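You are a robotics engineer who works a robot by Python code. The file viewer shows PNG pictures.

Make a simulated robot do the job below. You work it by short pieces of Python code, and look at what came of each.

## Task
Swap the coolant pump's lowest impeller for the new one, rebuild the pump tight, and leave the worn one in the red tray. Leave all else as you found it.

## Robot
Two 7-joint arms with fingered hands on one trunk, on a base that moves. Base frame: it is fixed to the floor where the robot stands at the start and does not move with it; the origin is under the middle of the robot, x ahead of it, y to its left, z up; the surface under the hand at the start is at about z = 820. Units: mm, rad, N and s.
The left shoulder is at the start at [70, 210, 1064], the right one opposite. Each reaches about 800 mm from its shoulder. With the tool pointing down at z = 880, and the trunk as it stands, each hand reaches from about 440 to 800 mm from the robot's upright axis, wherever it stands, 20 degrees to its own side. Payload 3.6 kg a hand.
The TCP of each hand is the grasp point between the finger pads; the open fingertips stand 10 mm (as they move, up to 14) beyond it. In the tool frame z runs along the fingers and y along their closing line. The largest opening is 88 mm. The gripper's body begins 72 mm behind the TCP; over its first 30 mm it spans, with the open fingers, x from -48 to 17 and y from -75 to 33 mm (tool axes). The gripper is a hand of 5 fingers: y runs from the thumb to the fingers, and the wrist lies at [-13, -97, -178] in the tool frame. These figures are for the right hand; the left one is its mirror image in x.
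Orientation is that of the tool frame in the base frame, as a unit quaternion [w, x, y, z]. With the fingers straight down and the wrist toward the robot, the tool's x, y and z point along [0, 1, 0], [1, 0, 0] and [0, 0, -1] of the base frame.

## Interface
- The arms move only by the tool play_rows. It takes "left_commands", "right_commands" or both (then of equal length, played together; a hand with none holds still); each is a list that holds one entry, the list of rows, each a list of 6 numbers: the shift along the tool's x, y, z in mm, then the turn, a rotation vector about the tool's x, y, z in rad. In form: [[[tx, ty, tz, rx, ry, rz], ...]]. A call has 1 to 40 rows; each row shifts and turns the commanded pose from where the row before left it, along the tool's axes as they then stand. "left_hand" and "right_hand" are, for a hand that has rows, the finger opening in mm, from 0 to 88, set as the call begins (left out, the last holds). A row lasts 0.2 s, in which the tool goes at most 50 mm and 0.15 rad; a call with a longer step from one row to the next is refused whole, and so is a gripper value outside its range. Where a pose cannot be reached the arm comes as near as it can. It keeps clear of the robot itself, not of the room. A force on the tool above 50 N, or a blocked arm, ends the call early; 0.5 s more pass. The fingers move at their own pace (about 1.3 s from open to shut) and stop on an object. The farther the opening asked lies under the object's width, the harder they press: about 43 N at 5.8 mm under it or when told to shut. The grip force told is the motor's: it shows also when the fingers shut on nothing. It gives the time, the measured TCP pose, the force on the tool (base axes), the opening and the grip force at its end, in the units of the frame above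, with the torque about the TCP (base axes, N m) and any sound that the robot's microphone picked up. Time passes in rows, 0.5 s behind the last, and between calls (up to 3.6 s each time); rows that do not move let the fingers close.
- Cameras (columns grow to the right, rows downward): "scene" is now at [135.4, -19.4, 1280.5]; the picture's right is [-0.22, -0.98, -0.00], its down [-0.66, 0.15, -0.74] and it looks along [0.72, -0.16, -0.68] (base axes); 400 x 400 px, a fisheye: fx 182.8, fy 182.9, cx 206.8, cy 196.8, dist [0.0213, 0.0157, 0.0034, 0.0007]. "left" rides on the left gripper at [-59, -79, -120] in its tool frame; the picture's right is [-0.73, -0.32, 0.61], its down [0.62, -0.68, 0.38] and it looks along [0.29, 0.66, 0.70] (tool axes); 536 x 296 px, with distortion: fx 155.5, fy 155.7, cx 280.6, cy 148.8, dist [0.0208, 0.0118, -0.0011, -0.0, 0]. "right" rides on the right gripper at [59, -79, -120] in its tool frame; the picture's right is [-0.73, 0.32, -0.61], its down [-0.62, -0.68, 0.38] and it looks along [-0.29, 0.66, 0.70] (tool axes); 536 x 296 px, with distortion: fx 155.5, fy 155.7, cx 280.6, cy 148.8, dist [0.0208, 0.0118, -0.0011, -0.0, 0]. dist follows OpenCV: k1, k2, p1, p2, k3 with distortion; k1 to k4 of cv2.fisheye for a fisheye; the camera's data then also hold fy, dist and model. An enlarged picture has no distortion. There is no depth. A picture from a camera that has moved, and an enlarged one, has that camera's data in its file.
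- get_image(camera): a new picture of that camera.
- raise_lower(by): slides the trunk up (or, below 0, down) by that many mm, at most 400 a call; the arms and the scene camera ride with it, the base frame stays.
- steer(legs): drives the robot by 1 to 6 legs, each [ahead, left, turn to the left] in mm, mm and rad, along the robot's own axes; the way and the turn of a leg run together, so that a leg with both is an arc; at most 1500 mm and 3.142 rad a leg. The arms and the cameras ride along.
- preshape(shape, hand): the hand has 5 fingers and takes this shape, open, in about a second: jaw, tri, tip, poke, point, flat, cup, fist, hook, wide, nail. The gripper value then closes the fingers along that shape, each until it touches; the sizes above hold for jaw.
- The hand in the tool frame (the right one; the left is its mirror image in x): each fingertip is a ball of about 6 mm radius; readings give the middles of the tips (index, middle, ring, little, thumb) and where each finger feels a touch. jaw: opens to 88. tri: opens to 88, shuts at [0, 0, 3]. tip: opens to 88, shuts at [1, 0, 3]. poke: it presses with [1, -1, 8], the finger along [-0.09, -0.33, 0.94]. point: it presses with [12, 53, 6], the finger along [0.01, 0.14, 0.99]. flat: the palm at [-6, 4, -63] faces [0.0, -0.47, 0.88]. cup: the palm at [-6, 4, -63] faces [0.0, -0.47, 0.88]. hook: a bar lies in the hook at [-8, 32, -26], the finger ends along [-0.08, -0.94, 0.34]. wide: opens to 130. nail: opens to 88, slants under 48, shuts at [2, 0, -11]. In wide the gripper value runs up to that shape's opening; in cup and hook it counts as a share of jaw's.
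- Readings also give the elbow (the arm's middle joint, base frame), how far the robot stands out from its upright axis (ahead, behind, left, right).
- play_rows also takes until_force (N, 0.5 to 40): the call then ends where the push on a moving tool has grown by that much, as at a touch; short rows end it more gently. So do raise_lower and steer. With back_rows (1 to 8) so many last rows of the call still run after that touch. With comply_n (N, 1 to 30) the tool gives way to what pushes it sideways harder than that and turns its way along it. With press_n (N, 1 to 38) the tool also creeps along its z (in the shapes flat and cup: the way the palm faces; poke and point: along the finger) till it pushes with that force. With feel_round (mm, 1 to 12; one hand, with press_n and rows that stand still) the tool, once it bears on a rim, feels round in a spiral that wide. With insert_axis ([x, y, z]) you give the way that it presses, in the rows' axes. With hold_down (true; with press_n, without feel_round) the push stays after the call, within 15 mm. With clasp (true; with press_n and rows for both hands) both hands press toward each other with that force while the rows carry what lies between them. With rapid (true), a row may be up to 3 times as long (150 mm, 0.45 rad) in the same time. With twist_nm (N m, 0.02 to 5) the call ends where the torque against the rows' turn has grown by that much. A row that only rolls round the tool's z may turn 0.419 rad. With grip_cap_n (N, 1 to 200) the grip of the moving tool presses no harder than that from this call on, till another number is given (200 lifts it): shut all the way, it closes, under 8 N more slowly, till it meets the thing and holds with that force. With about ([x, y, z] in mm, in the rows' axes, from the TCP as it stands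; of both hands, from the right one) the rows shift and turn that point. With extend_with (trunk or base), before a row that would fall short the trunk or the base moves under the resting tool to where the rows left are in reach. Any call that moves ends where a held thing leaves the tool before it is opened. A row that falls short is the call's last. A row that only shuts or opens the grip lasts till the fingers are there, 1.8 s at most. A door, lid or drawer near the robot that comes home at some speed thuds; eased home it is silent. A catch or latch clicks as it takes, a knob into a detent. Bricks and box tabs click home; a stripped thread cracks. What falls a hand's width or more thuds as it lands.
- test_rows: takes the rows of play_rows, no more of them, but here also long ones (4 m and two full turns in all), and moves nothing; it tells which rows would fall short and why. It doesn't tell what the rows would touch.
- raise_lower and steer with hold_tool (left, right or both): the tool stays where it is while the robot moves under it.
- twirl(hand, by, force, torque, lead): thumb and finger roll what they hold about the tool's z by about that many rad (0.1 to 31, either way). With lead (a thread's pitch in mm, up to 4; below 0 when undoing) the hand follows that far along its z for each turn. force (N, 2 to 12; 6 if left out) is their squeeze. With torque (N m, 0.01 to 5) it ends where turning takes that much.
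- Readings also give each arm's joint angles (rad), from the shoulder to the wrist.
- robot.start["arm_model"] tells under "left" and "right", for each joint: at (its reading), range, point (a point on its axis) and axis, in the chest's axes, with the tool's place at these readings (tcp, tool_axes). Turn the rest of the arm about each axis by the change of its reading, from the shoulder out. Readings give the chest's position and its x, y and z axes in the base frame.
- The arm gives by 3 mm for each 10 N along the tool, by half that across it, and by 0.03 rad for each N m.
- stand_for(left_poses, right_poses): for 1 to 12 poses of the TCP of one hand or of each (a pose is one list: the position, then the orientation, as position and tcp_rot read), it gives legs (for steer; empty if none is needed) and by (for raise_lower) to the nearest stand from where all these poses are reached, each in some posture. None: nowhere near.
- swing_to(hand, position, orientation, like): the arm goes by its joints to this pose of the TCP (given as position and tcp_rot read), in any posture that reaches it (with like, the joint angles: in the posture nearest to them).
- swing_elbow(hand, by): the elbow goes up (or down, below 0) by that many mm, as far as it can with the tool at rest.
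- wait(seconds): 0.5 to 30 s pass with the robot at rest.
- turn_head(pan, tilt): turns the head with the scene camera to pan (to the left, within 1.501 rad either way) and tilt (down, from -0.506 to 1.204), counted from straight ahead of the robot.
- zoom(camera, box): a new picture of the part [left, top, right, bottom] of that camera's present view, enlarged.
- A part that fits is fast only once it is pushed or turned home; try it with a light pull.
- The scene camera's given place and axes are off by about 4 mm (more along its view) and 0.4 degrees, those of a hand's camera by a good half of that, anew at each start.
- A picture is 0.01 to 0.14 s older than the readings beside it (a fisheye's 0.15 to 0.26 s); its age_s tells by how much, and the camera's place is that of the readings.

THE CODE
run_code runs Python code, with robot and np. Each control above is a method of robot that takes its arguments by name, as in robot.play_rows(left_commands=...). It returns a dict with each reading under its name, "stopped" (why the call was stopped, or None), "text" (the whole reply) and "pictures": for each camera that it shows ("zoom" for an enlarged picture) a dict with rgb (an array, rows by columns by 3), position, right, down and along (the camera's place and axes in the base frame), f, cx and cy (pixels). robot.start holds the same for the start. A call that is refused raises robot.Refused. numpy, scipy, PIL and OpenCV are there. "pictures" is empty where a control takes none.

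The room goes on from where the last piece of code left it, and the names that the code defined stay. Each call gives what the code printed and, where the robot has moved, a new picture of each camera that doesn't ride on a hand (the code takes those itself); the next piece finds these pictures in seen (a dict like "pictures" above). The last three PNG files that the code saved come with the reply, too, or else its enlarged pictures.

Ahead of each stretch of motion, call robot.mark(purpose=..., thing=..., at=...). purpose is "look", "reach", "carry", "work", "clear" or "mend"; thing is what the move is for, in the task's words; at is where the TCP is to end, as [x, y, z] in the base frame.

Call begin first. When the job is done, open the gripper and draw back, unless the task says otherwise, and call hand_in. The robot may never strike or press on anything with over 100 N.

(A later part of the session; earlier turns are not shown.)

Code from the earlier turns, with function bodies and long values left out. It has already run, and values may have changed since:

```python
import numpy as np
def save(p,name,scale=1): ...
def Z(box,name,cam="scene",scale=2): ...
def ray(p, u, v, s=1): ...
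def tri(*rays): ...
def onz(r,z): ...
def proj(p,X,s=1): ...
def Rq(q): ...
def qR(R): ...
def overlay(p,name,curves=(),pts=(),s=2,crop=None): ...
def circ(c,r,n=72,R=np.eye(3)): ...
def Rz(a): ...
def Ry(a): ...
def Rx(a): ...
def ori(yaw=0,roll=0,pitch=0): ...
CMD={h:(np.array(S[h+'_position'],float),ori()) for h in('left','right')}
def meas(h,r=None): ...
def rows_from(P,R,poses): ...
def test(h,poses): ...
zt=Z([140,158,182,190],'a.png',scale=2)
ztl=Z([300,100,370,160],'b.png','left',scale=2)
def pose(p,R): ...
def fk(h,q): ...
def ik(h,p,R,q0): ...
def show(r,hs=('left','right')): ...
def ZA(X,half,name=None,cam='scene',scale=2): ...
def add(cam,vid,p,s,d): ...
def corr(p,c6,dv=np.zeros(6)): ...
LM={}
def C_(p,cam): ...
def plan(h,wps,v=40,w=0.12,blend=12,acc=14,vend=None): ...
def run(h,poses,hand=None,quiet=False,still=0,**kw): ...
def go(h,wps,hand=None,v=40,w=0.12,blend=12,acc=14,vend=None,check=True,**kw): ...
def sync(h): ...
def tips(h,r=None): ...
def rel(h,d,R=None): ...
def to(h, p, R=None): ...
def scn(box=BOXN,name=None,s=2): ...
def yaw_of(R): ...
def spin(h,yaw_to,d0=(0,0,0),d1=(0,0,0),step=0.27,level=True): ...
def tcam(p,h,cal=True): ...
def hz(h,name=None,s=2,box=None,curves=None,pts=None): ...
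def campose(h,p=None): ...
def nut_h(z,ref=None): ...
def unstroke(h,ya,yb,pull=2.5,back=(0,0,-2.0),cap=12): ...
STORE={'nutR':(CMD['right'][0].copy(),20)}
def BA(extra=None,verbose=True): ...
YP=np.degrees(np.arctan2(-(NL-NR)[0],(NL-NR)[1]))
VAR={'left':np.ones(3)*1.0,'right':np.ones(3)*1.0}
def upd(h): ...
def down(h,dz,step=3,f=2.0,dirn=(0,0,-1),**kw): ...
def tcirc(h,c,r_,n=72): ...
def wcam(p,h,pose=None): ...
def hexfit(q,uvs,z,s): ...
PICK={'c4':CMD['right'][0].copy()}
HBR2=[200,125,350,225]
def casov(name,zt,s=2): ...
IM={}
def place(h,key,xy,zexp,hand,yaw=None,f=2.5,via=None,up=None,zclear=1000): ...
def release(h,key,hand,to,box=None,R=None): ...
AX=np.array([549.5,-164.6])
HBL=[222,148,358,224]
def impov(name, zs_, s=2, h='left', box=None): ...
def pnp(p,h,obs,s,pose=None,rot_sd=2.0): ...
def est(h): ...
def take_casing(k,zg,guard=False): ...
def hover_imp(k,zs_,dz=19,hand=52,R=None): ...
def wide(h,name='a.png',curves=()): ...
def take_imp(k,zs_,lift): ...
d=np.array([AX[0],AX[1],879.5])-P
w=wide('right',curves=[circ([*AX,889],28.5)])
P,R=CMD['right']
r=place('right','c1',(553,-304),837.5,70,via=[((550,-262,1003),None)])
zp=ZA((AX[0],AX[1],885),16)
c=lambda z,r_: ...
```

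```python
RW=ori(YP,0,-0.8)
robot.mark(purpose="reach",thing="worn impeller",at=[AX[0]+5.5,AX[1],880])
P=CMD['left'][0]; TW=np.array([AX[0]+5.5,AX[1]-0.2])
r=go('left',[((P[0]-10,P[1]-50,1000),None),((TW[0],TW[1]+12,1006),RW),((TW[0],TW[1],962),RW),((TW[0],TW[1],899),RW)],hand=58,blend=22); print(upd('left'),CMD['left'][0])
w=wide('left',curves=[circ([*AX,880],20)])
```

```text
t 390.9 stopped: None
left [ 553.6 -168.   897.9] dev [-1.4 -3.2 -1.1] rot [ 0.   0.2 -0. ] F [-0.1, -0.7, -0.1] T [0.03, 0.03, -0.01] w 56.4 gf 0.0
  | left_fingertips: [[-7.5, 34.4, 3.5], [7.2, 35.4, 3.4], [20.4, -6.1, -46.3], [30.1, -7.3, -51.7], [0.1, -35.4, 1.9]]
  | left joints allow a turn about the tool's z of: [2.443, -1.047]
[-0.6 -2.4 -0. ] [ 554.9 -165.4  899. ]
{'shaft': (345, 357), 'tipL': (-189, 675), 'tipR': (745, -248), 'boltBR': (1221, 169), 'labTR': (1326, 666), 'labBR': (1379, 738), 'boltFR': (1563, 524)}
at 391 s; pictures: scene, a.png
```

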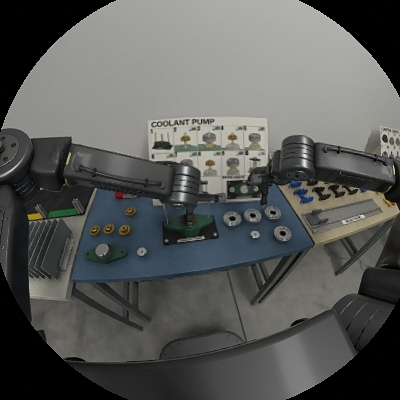

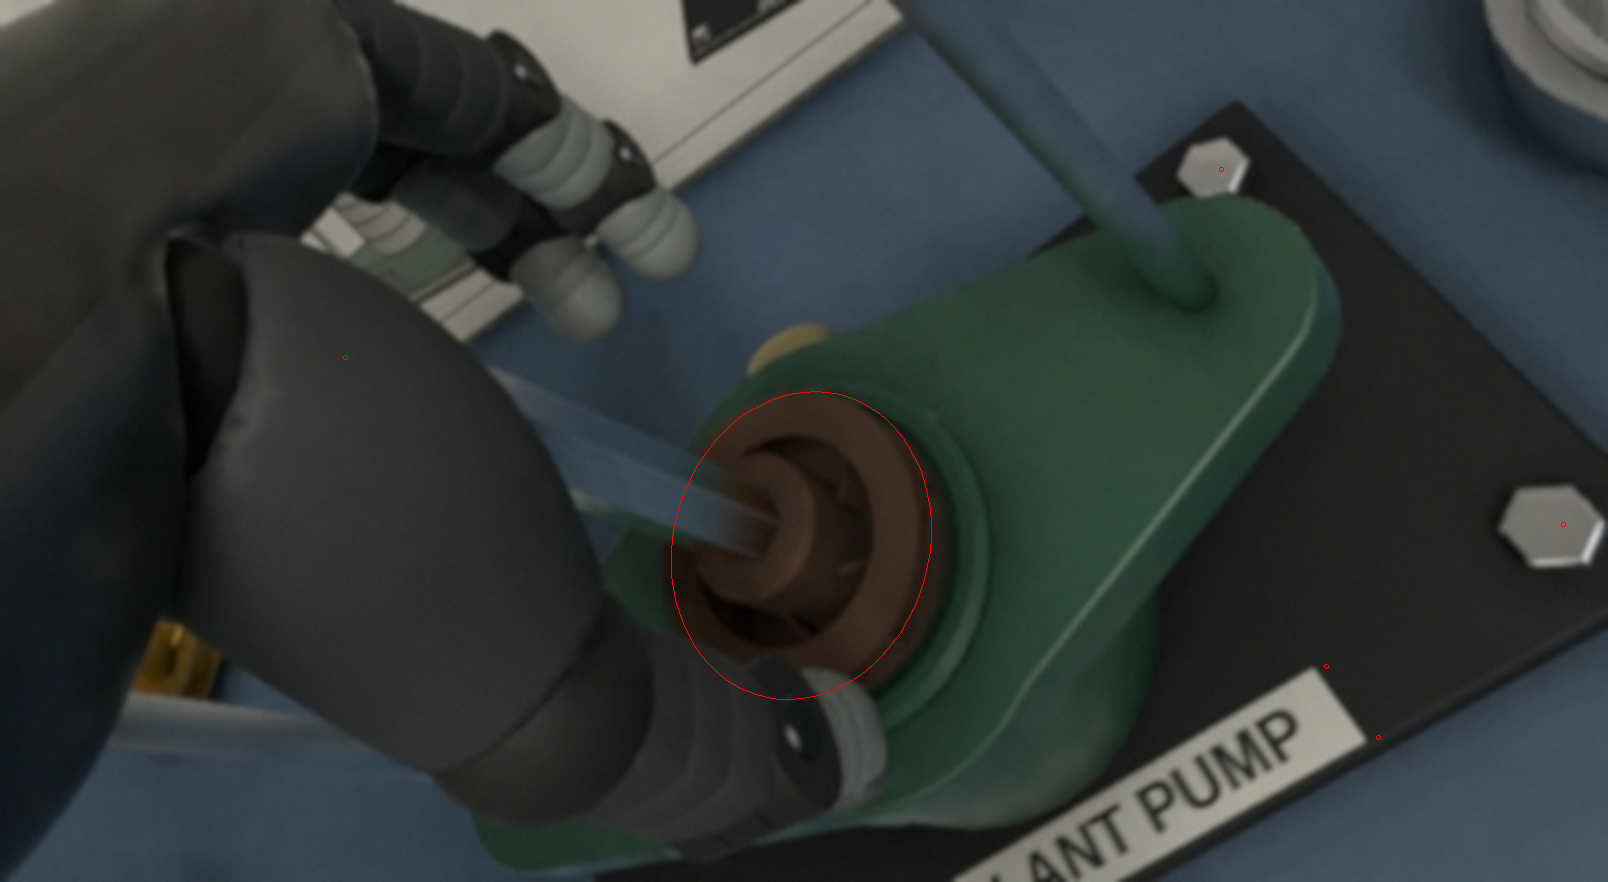

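```python
cc=proj(wcam(w,'left'),np.array([*AX,880.]),3)+[-11,2]
pp=pnp(w,'left',{'boltBR':(1212,165),'boltFR':(1550,525),'labTR':(1315,667),'labBR':(1368,740),(AX[0],AX[1],880.):tuple(cc)},3,meas('left'))
CMD['left']=(pp[0],CMD['left'][1]); VAR['left']=np.ones(3)*0.1
P=CMD['left'][0]
d=np.array([TW[0],AX[1],879.8])-P
r=down('left',np.linalg.norm(d),step=2.2,f=2.0,dirn=d/np.linalg.norm(d))
print(CMD['left'][0])
w=wide('left',curves=[circ([*AX,880],20)])
```

```text
pnp [ 554.7 -166.5  897.6] rot [0.4 0.7 0.2] sd [0.2 0.2 0.5] res [-0.3  1.7  1.1 -0.2  0.1  0.  -0.3 -0.9 -0.7 -0.3]
t 393.2 stopped: None
left [ 555.6 -163.5  881.3] dev [0.6 1.1 1.5] rot [ 0.   0.2 -0. ] F [0.2, -0.1, -0.2] T [0.0, 0.04, 0.01] w 56.4 gf 0.0
  | left_fingertips: [[-7.5, 34.4, 3.5], [7.2, 35.4, 3.4], [20.4, -6.1, -46.3], [30.1, -7.3, -51.7], [0.1, -35.4, 1.9]]
  | left joints allow a turn about the tool's z of: [2.443, -1.047]
[ 555.  -164.6  879.8]
{'shaft': (160, 275), 'tipL': (-429, 640), 'tipR': (564, -481), 'boltBR': (1187, 111), 'labTR': (1295, 641), 'labBR': (1351, 717), 'boltFR': (1552, 482)}
at 393 s; pictures: scene, a.png
```

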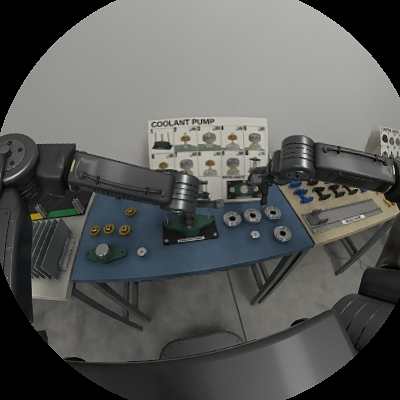

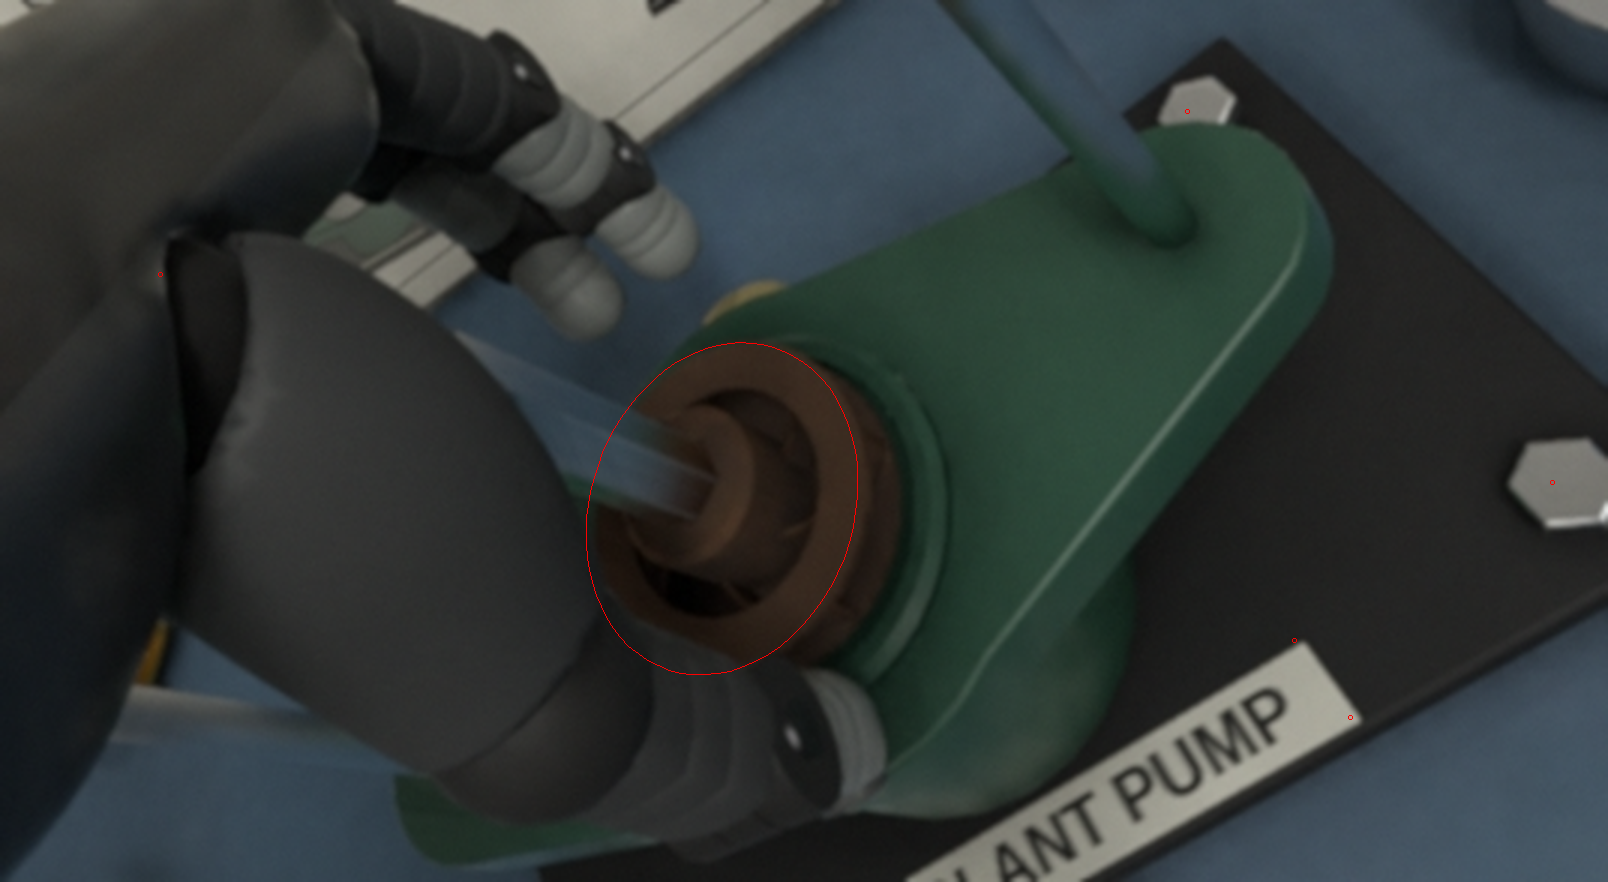

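```python
cc=proj(wcam(w,'left'),np.array([*AX,880.]),3)+[11,2]
pp=pnp(w,'left',{'boltBR':(1196,106),'boltFR':(1563,482),'labTR':(1306,641),'labBR':(1362,719),(AX[0],AX[1],880.):tuple(cc)},3,meas('left'))
print(est('left'))
z=(pp[0][2]+est('left')[2])/2
CMD['left']=(np.array([pp[0][0],pp[0][1],z]),CMD['left'][1])
P=CMD['left'][0]
d=np.array([TW[0],AX[1],879.9])-P
r=down('left',np.linalg.norm(d),step=1,f=2.0,dirn=d/np.linalg.norm(d),quiet=True)
r=run('left',[],hand=0,still=2,grip_cap_n=7)
w=wide('left',curves=[circ([*AX,880],20)])
```

```text
pnp [ 555.7 -163.7  880.1] rot [0.7 1.  0.1] sd [0.2 0.1 0.4] res [-0.2  1.9  1.  -0.1 -0.2 -0.1  0.1 -0.7 -0.8 -0.5]
[ 555.6 -163.6  882.1]
t 396.1 stopped: None
left [ 554.2 -165.7  879.3] dev [-0.8 -1.1 -0.6] rot [0.1 0.2 0.3] F [1.0, -1.5, 1.1] T [-0.03, 0.04, 0.01] w 30.2 gf 7.1
  | left_mean force: [0.59, -0.38, 1.09]
  | left_fingertips: [[-6.8, 16.0, 4.6], [6.8, 16.5, 3.0], [21.4, -6.1, -50.2], [30.1, -6.9, -54.9], [-0.1, -29.1, 3.0]]
  | left_touch: [[-5.9, 12.5, 3.2], [5.5, 12.9, 2.7], -, -, [1.5, -25.5, 3.1]]
  | left joints allow a turn about the tool's z of: [2.443, -1.047]
{'shaft': (161, 275), 'tipL': (-428, 640), 'tipR': (566, -480), 'boltBR': (1188, 111), 'labTR': (1295, 641), 'labBR': (1351, 717), 'boltFR': (1552, 482)}
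at 396 s; pictures: scene, a.png
```

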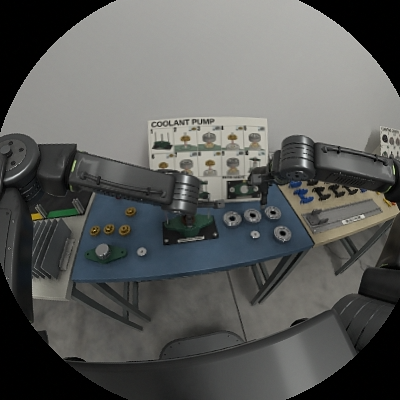

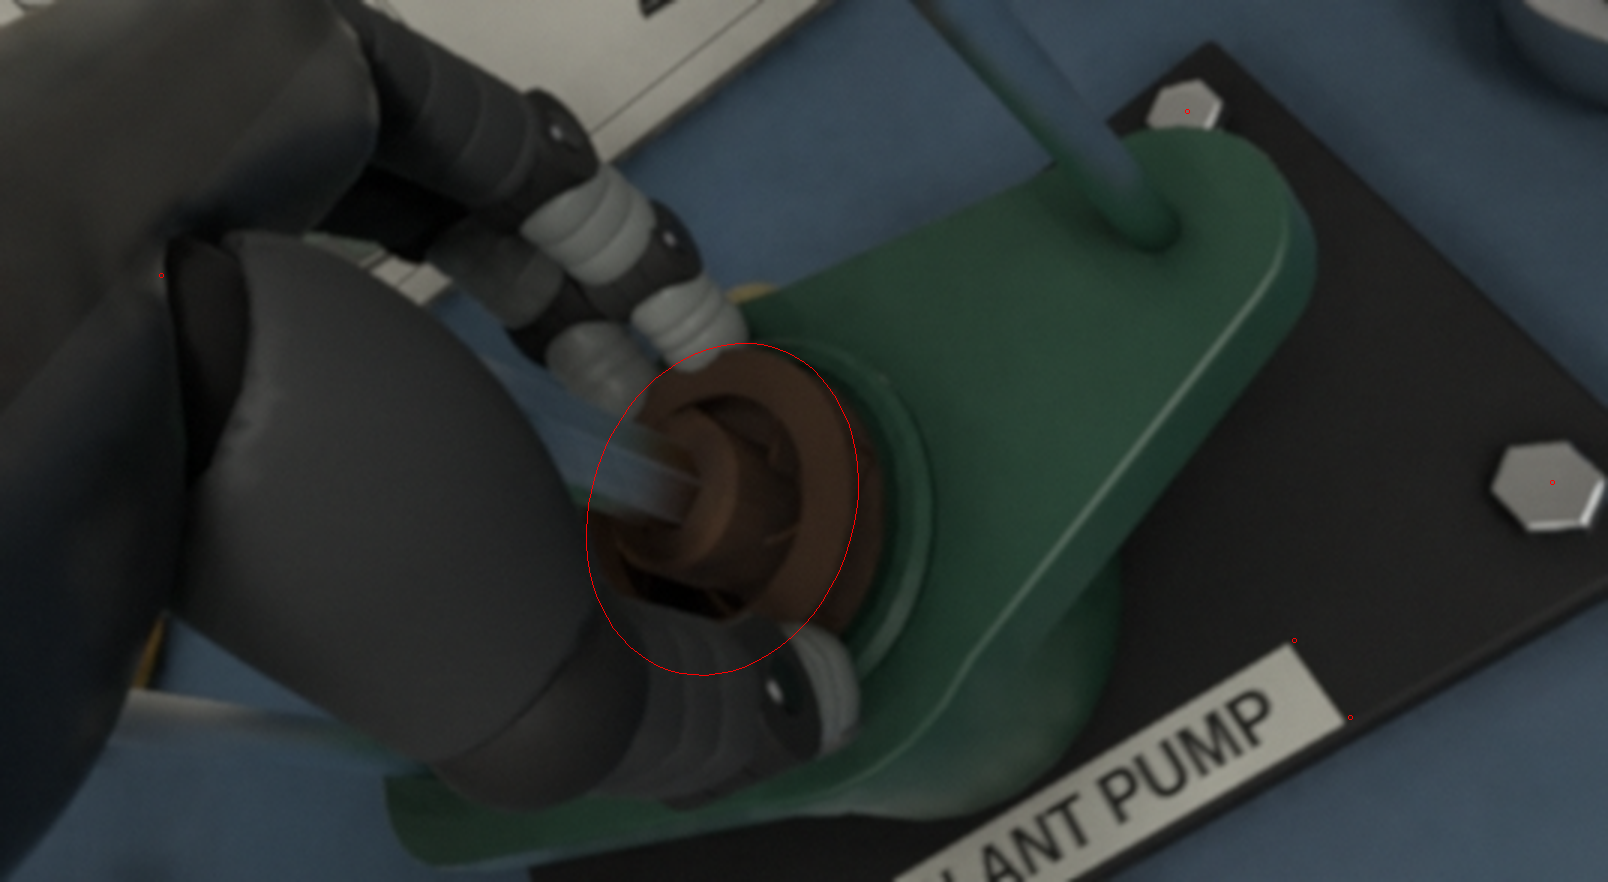

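```python
robot.mark(purpose="carry",thing="worn impeller",at=[790,33,837])
r=down('left',92,step=5,f=6,dirn=(0,0,1))
IM['i1b']=impov('b.png',0)
TR=[tri(ray(C_(zt,'scene'),*a,2),ray(C_(ztl,'left'),*b,2))[0] for a,b in[((122,493),(392,503)),((650,459),(757,262)),((645,252),(597,81)),((170,286),(287,315)),((207,345),(326,328))]]
print(np.array(TR),np.mean(TR[:4],0))
P,R=CMD['left']
for y in(-35,-50): print(test('left',[(P+[0,0,25],R),((790,33,920),ori(y,0,-0.8)),((790,33,836),ori(y,0,-0.8))]))
```

```text
t 400.4 stopped: None
left [ 556.6 -166.1  969.4] dev [ 1.6 -1.5 -2.5] rot [ 0.1  0.1 -0. ] F [-0.8, 0.7, -0.7] T [0.0, -0.01, -0.03] w 29.6 gf 6.7
  | left_fingertips: [[-6.8, 16.0, 4.6], [6.8, 16.5, 3.0], [21.0, -4.3, -55.5], [31.1, -4.8, -58.9], [0.9, -29.9, 2.1]]
  | left_touch: [[-6.2, 10.9, 4.0], [5.7, 13.1, 3.1], -, -, [1.2, -24.9, 2.4]]
  | left joints allow a turn about the tool's z of: [2.269, -0.873]
[[750.9 101.9 848.7]
 [741.7 -22.7 845.5]
 [829.  -29.6 849.7]
 [836.6  93.  851.4]
 [836.7  87.4 832.2]] [789.5  35.7 848.8]
every row is in reach
left fingertips at the last pose, as now bent (base frame): [[799.0, 17.0, 830.0], [808.0, 28.0, 831.0], [799.0, 52.0, 888.0], [803.0, 61.0, 892.0], [766.0, 50.0, 831.0]]
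every row is in reach
left fingertips at the last pose, as now bent (base frame): [[795.0, 16.0, 830.0], [807.0, 24.0, 831.0], [803.0, 49.0, 888.0], [810.0, 57.0, 892.0], [772.0, 56.0, 831.0]]
at 400 s; pictures: scene, b.png
```

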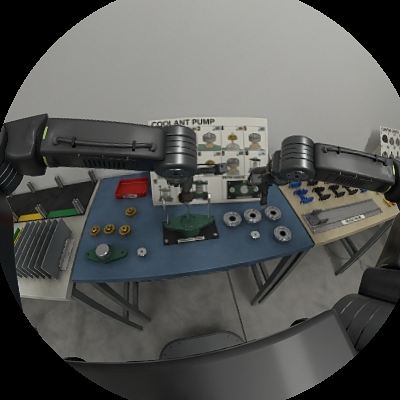

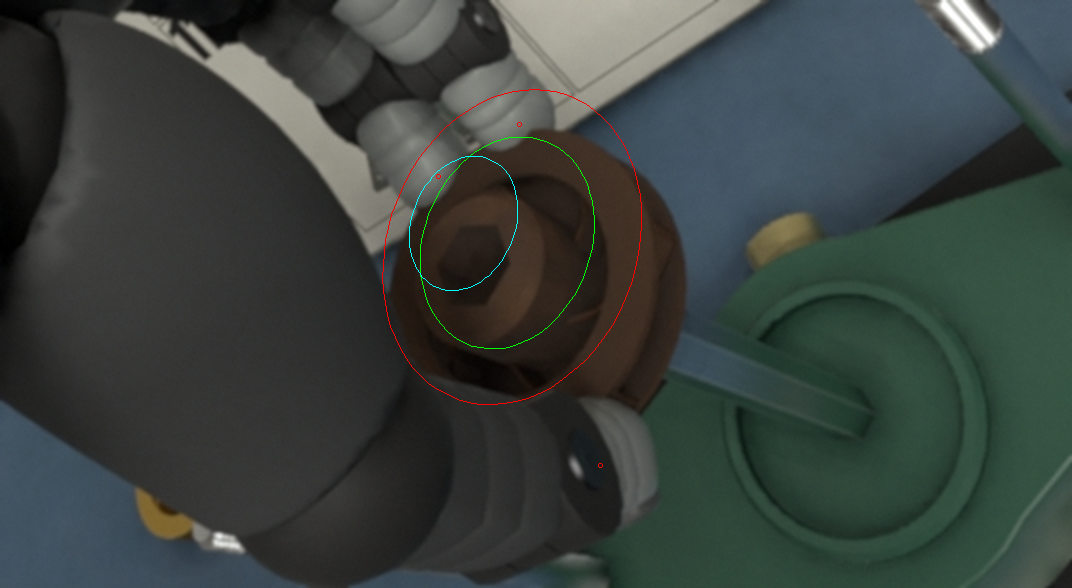

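```python
P,R=CMD['left']; RT=ori(-45,0,-0.8)
r=go('left',[(P+[0,0,26],R),((575,-30,1000),R),((660,42,975),ori(-20,0,-0.8)),((790,36,915),RT),((790,36,862),RT)],blend=18,quiet=True); upd('left')
tz=hz('left',None,box=[170,110,410,245]); save(tz,'a.png',2)
ZA((790,36,850),25,'b.png')
```

```text
at 404 s; pictures: scene, a.png, b.png
```

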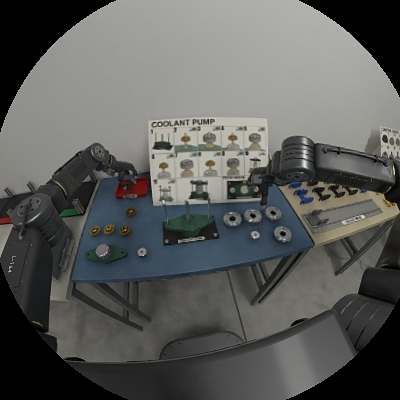

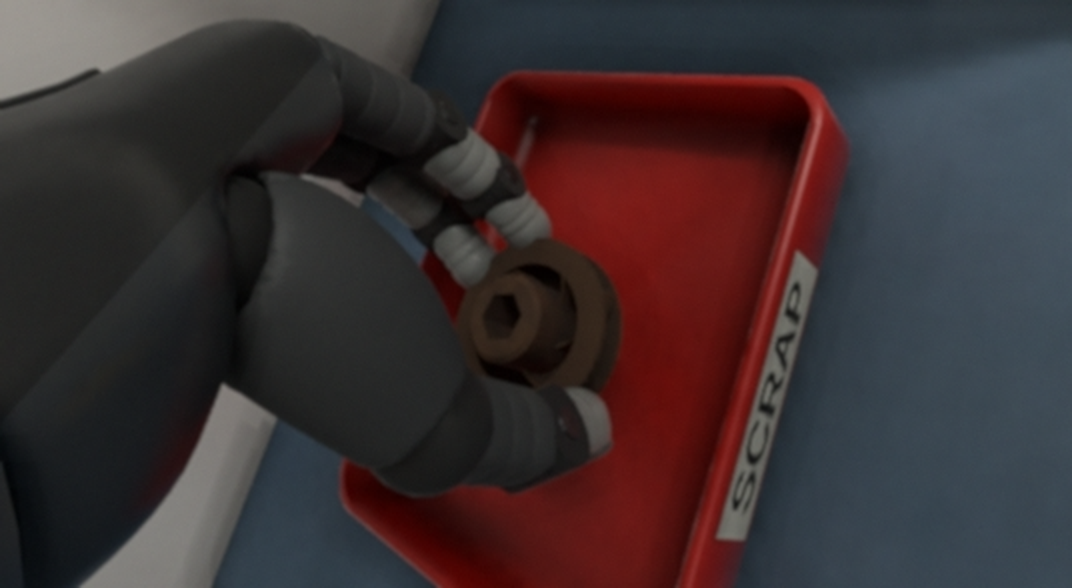

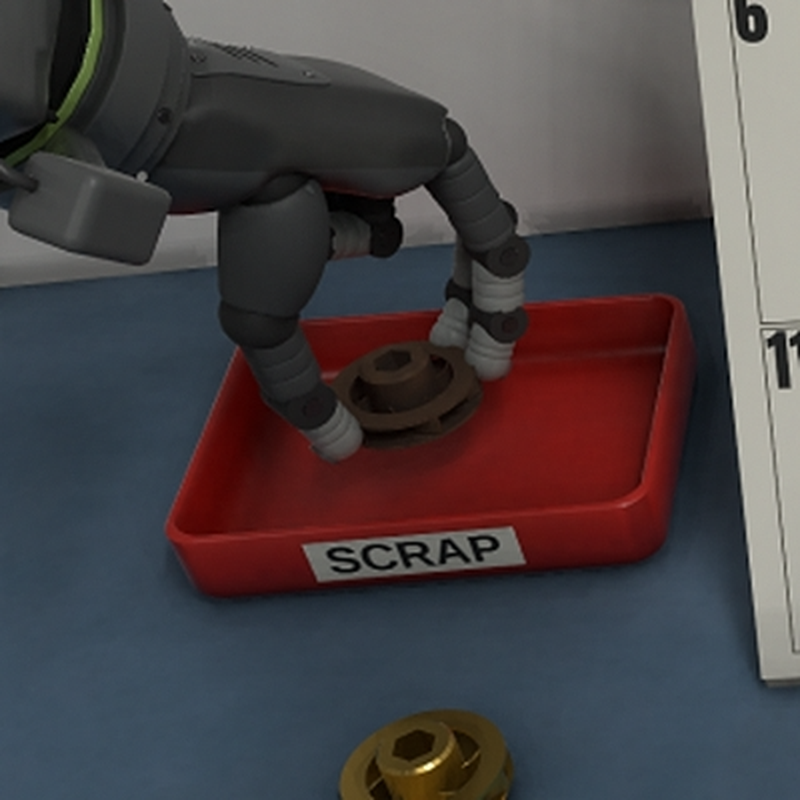

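```python
r=down('left',31,step=4,f=2.0,quiet=True); print(CMD['left'][0])
assert r['stopped']
robot.mark(purpose="clear",thing="worn impeller",at=[790,36,885])
r=run('left',[],hand=54,still=1,quiet=True)
P,R=CMD['left']
NI=np.array([661.2,30.8]); RN=ori(-5.1,0,-1.6)
r=go('left',[(P+[0,0,42],R)],quiet=True,vend=30)
robot.mark(purpose="reach",thing="new impeller",at=[NI[0],NI[1],832.5])
r=go('left',[((760,35,893),ori(-35,0,-1)),((NI[0],NI[1],890),RN),((NI[0],NI[1],853),RN)],blend=18); print(upd('left'),CMD['left'][0])
IM['nh']=impov('a.png',CMD['left'][0][2]-833.6,s=3)
ZA((740,36,840),30,'b.png')
```

```text
t 406.1 stopped: stopped in row 8 (left hand): the force on the tool changed by as much as was asked; the commanded pose now lies on the row's line, as far along as the tool got
left [791.4  35.9 837.5] dev [0. 0. 0.] rot [0. 0. 0.] F [-0.4, -0.4, -0.4] T [0.0, -0.01, -0.01] w 29.8 gf 6.9
  | left_fingertips: [[-7.6, 15.1, 2.8], [8.1, 16.9, 2.8], [21.0, -4.3, -55.5], [30.8, -4.9, -59.6], [0.6, -28.3, 2.4]]
  | left_touch: [[-6.6, 12.1, 2.6], [6.8, 13.0, 2.6], -, -, [1.2, -24.8, 1.4]]
  | left joints allow a turn about the tool's z of: [0.0, -1.745]
  | stopped in row 8 (left hand): the force on the tool changed by as much as was asked; the commanded pose now lies on the row's line, as far along as the tool got
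[790.5  36.2 838.8]
t 412.7 stopped: None
left [661.6  29.3 850.9] dev [ 0.4 -1.5 -2.1] rot [ 0.2  0.3 -0.1] F [-0.2, 0.0, -0.6] T [0.0, 0.0, -0.02] w 53.9 gf 0.1
  | left_fingertips: [[-8.1, 33.1, 3.1], [7.7, 32.7, 4.8], [20.4, -5.4, -45.3], [30.1, -7.6, -52.3], [-0.1, -33.9, 2.8]]
  | left joints allow a turn about the tool's z of: [1.92, -1.571]
[ 0.9 -1.  -0.5] [661.4  30.6 852.7]
at 413 s; pictures: scene, a.png, b.png
```

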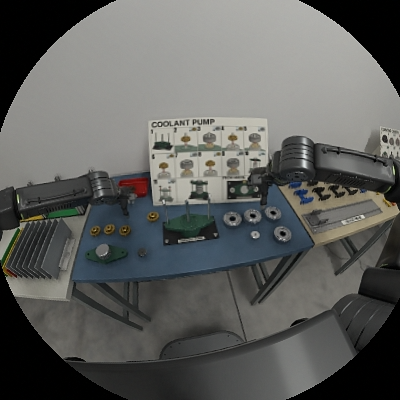

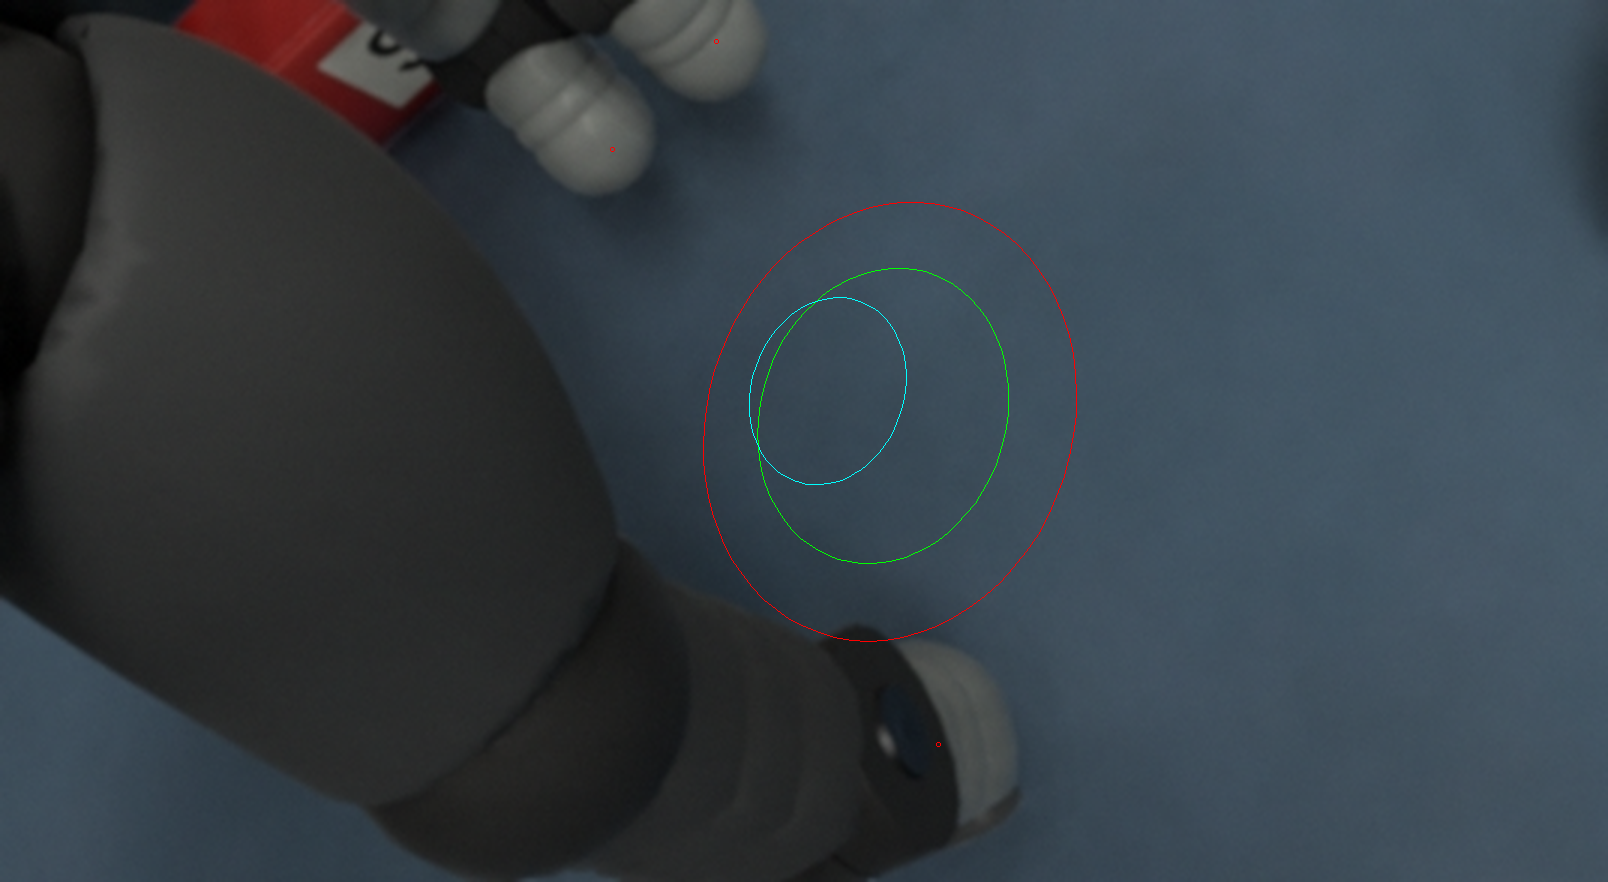

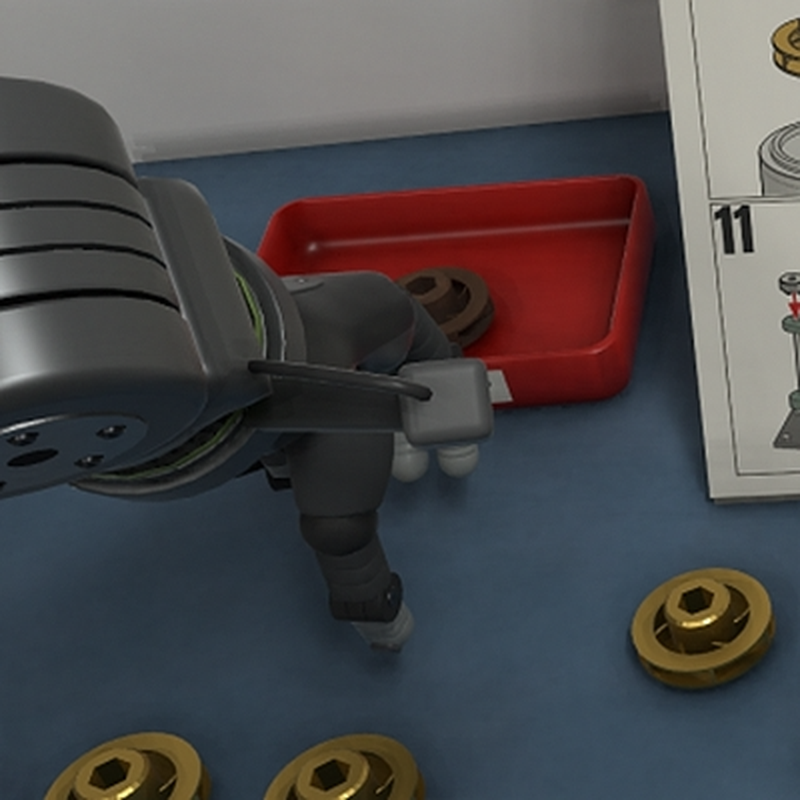

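```python
print(r['text'])
g=onz(ray(C_(seen['scene'],'scene'),152.5,214),843); print(g)
sn=ZA(g,16,'a.png')
ln=ZA(g,24,'b.png','left',2)
so=robot.zoom(camera='scene',box=[70,160,310,300])['pictures']['zoom']
pts=[np.r_[STORE[k][0][:2],z] for k,z in(('i4',843),('i3',843),('i2',843),('head',856),('nutL',837),('nutR',837),('c1',842),('c2',842),('c3',842),('c4',842))]
overlay(C_(so,'scene'),'c.png',[],pts,s=3)
```

```text
time: 412.7
left_position: [661.6, 29.3, 850.9]
left_tcp_rot: [0.007, 0.738, 0.674, 0.009]
left_force: [-0.2, 0.0, -0.6]
left_torque: [0.0, 0.0, -0.02]
left_grip_width: 53.9
left_finger_force: 0.1
left_shape: tri
left_fingertips: [[-8.1, 33.1, 3.1], [7.7, 32.7, 4.8], [20.4, -5.4, -45.3], [30.1, -7.6, -52.3], [-0.1, -33.9, 2.8]]
left_joint angles: [1.869, 0.689, -2.093, 1.778, 1.049, -0.887, 1.269]
left_elbow: [384.9, 267.2, 1128.8]
right_position: [530.1, -356.6, 947.2]
right_tcp_rot: [-0.002, 0.722, 0.692, 0.0]
right_force: [-1.3, -0.7, 0.3]
right_torque: [-0.01, 0.02, 0.0]
right_grip_width: 71.3
right_finger_force: 0.1
right_shape: tri
right_fingertips: [[9.0, 41.1, 3.8], [-7.2, 41.4, 3.3], [-21.8, -5.6, -45.4], [-30.3, -6.9, -52.0], [-2.0, -41.7, 1.2]]
right_joint angles: [2.231, 1.176, -2.082, 2.295, 1.218, -1.22, 1.218]
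right_elbow: [258.1, -603.1, 1142.3]
left joints allow a turn about the tool's z of: [1.92, -1.571]
trunk travel left (down, up): [-602.0, 338.0]
robot x, y, heading: [69.6, -118.9, 0.0]
stands out: [650.0, 267.0, 461.0, 555.0]
chest position: [72.6, -119.1, 1066.4]
chest axes: [[1.0, -0.0021, -0.0027], [0.0021, 1.0, 0.0004], [0.0027, -0.0004, 1.0]]
head pan, tilt: [-0.22, 0.74]
[626.9 -50.6 843. ]
at 413 s; pictures: a.png, b.png, c.png
```

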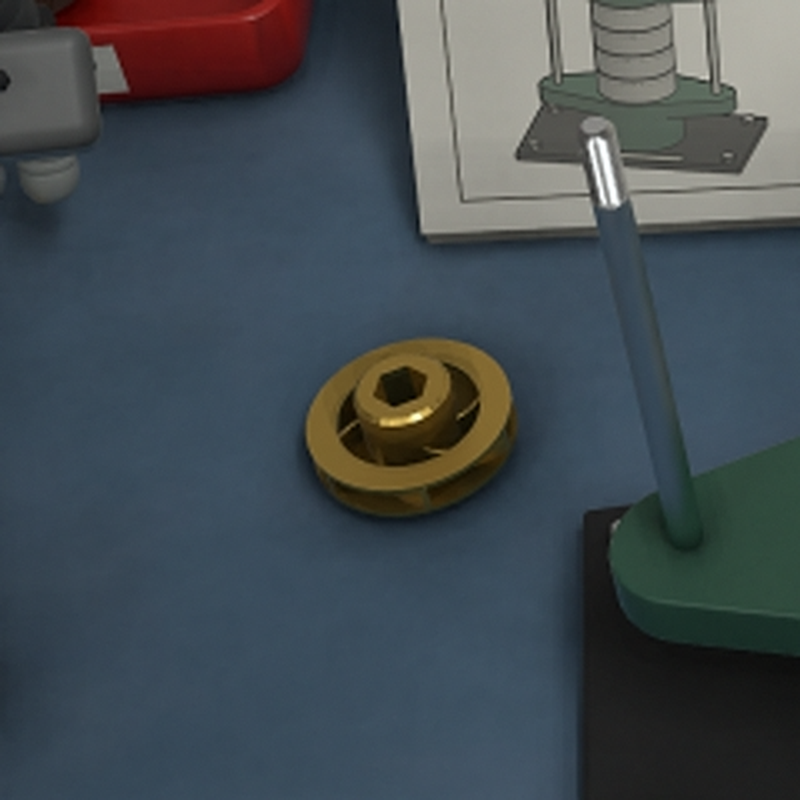

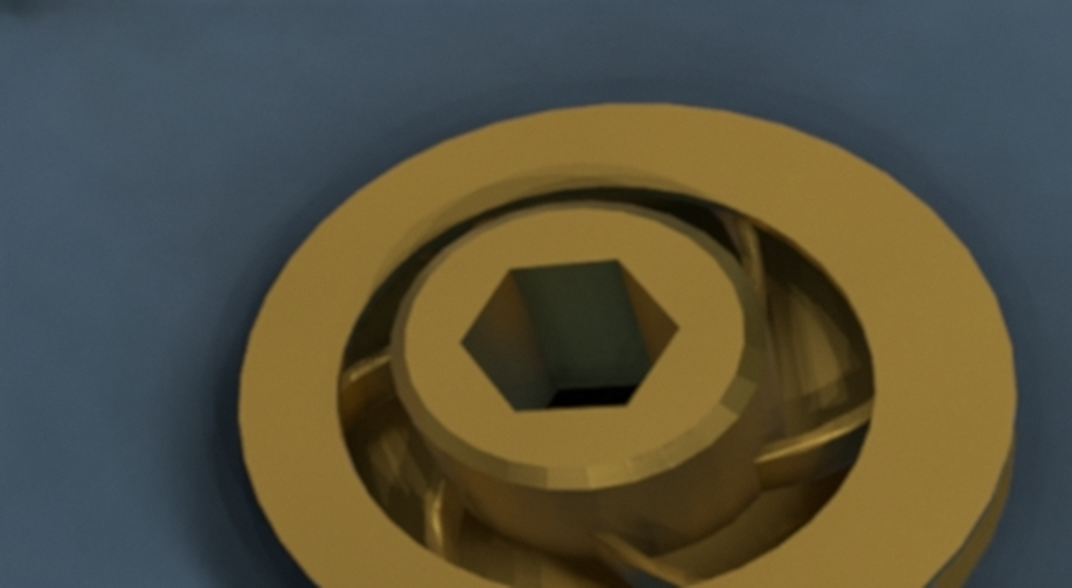

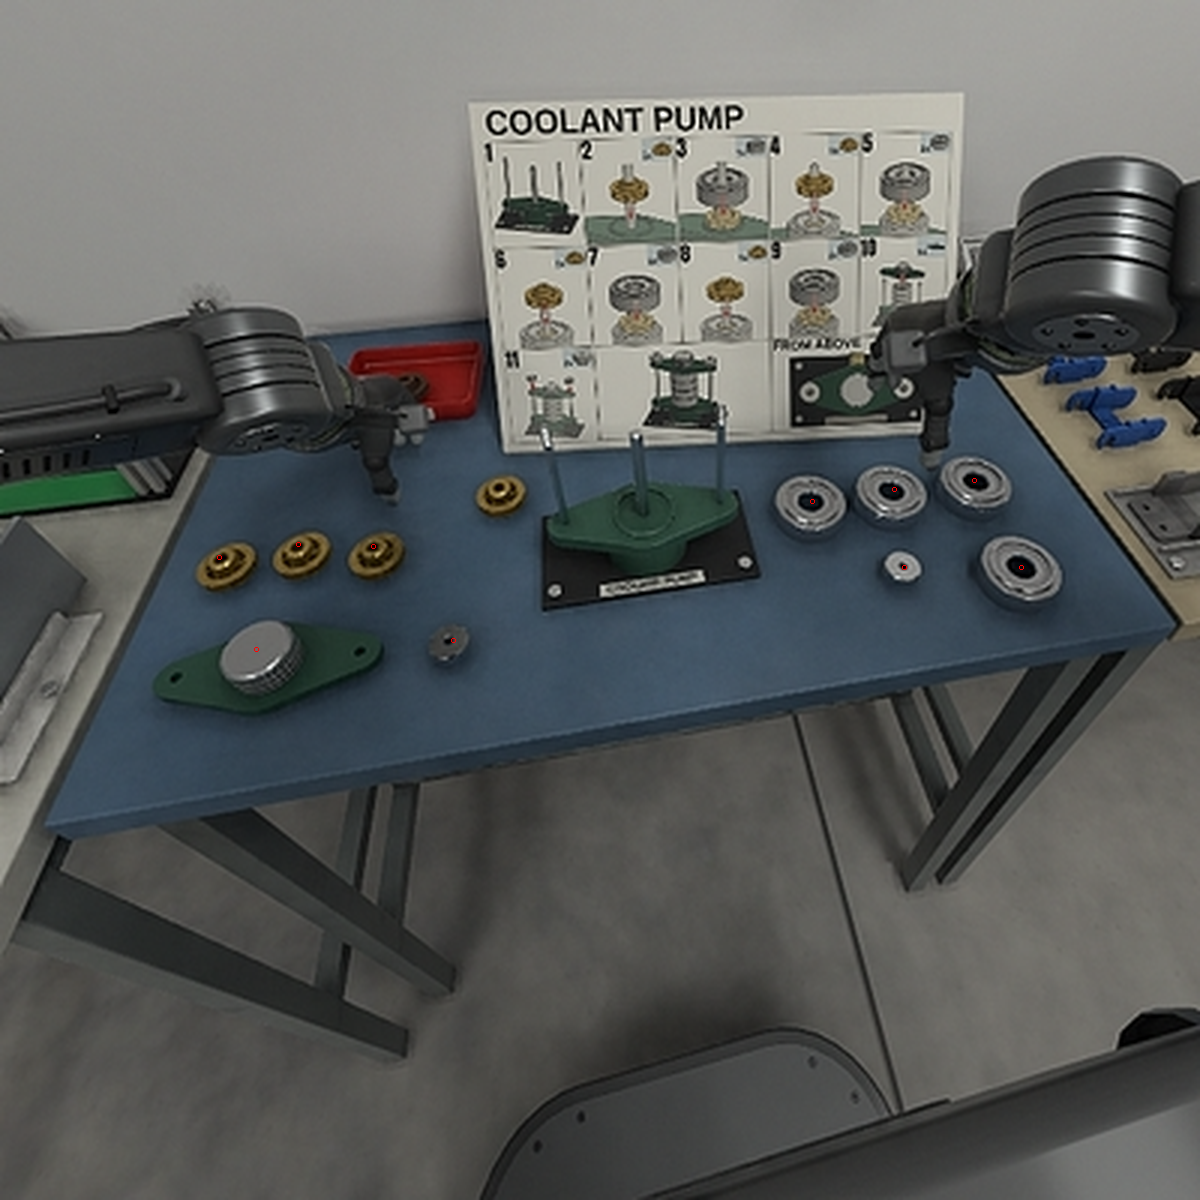

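```python
q=wcam(ln,'left'); hv=[(461,342),(511,269),(619,260),(680,327),(627,405),(516,411)]
print(hexfit(q,hv,842.5,2))
print(tri(ray(q,570,336,2),ray(C_(sn,'scene'),401,386,2)),onz(ray(C_(sn,'scene'),401,386,2),842.5))
# check the shaft's hexagon again from the scene camera
sh=ZA(LM['shaft'],15); save(sh,'a.png',3)
```

```text
(array([625.9, -49.7, 842.5]), array([5.5, 5.5, 5.5, 5.5, 5.5, 5.5]), np.float64(-12.90765131130606))
(array([626.3, -49.9, 840.9]), [0.2, 0.2]) [624.6 -50.2 842.5]
at 413 s; pictures: a.png
```

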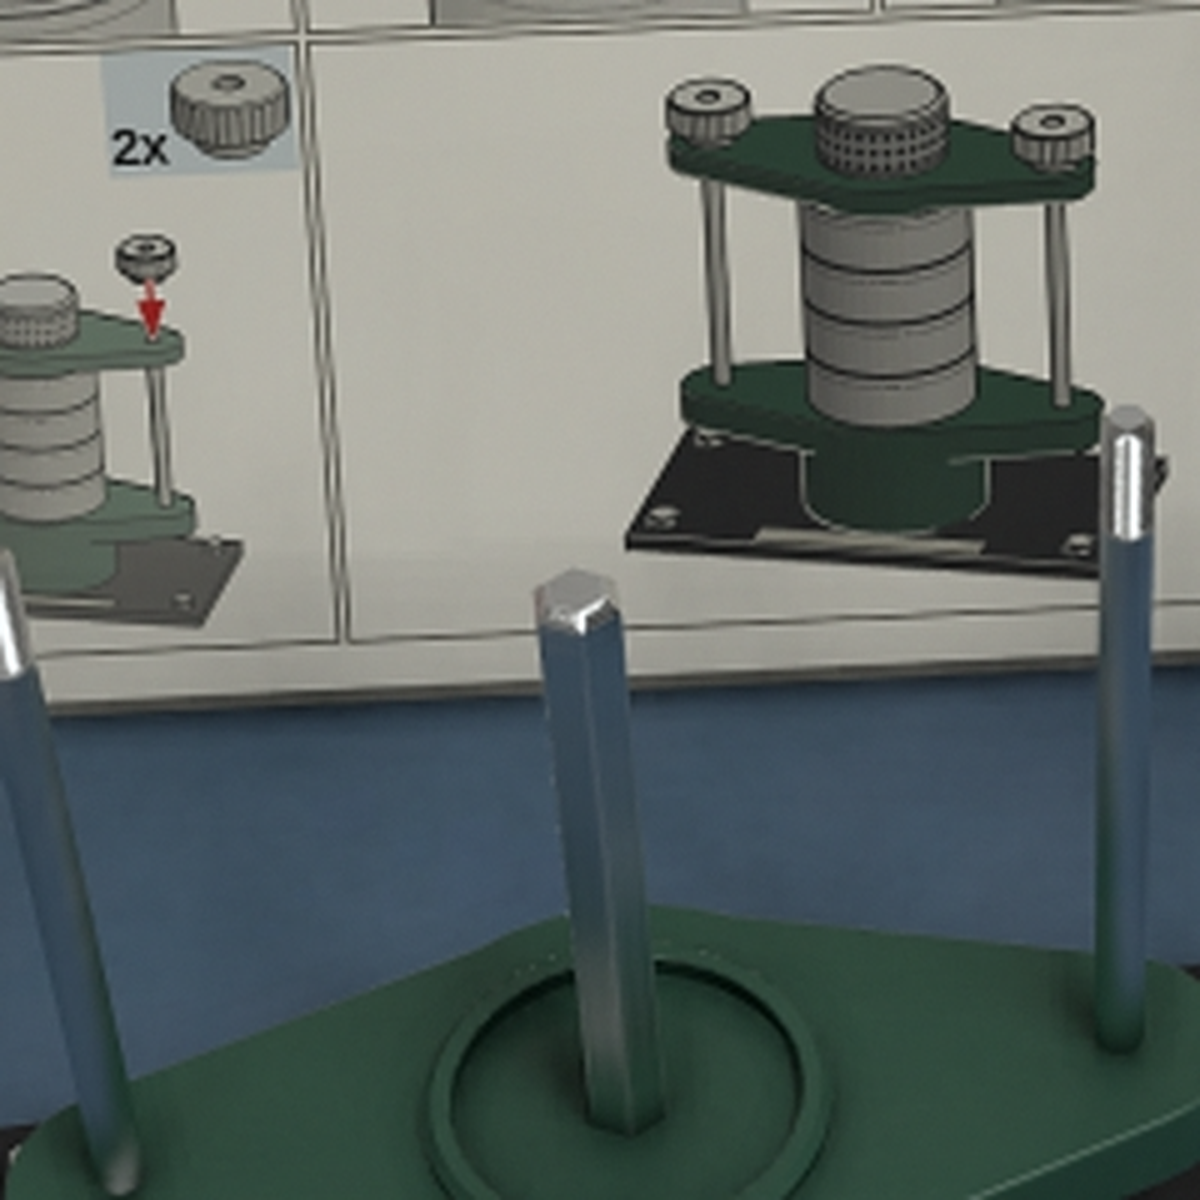

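```python
NI=np.array([625.8,-49.8]); RN=ori(-75.3,0,-1.6)
robot.mark(purpose="reach",thing="new impeller",at=[NI[0],NI[1],832.5])
r=go('left',[((650,15,868),ori(-30,0,-1.6)),((NI[0],NI[1],868),RN),((NI[0],NI[1],853),RN)],blend=12,w=0.13); print(upd('left'),CMD['left'][0])
def impovw(name,c,s=3):
    return hz('left',name,curves=[tcirc('left',c,20),tcirc('left',c,13.5),tcirc('left',np.array(c)+[0,0,8.5],8.3)],box=HBL,s=s)
IM['nh']=impovw('a.png',[NI[0],NI[1],833.6])
ZA((640,-50,860),30,'b.png')
```

```text
t 415.7 stopped: None
left [625.1 -49.5 852.1] dev [-0.7  0.3 -0.9] rot [ 0.2  0.5 -0. ] F [1.4, -0.1, 0.2] T [-0.01, 0.0, 0.01] w 53.9 gf 0.0
  | left_fingertips: [[-8.1, 33.1, 3.1], [7.7, 32.7, 4.8], [20.4, -5.4, -45.3], [30.1, -7.6, -52.3], [-0.1, -33.9, 2.8]]
  | left joints allow a turn about the tool's z of: [0.873, -0.349]
[0.1 0.5 0.6] [625.8 -49.7 853.2]
at 416 s; pictures: scene, a.png, b.png
```

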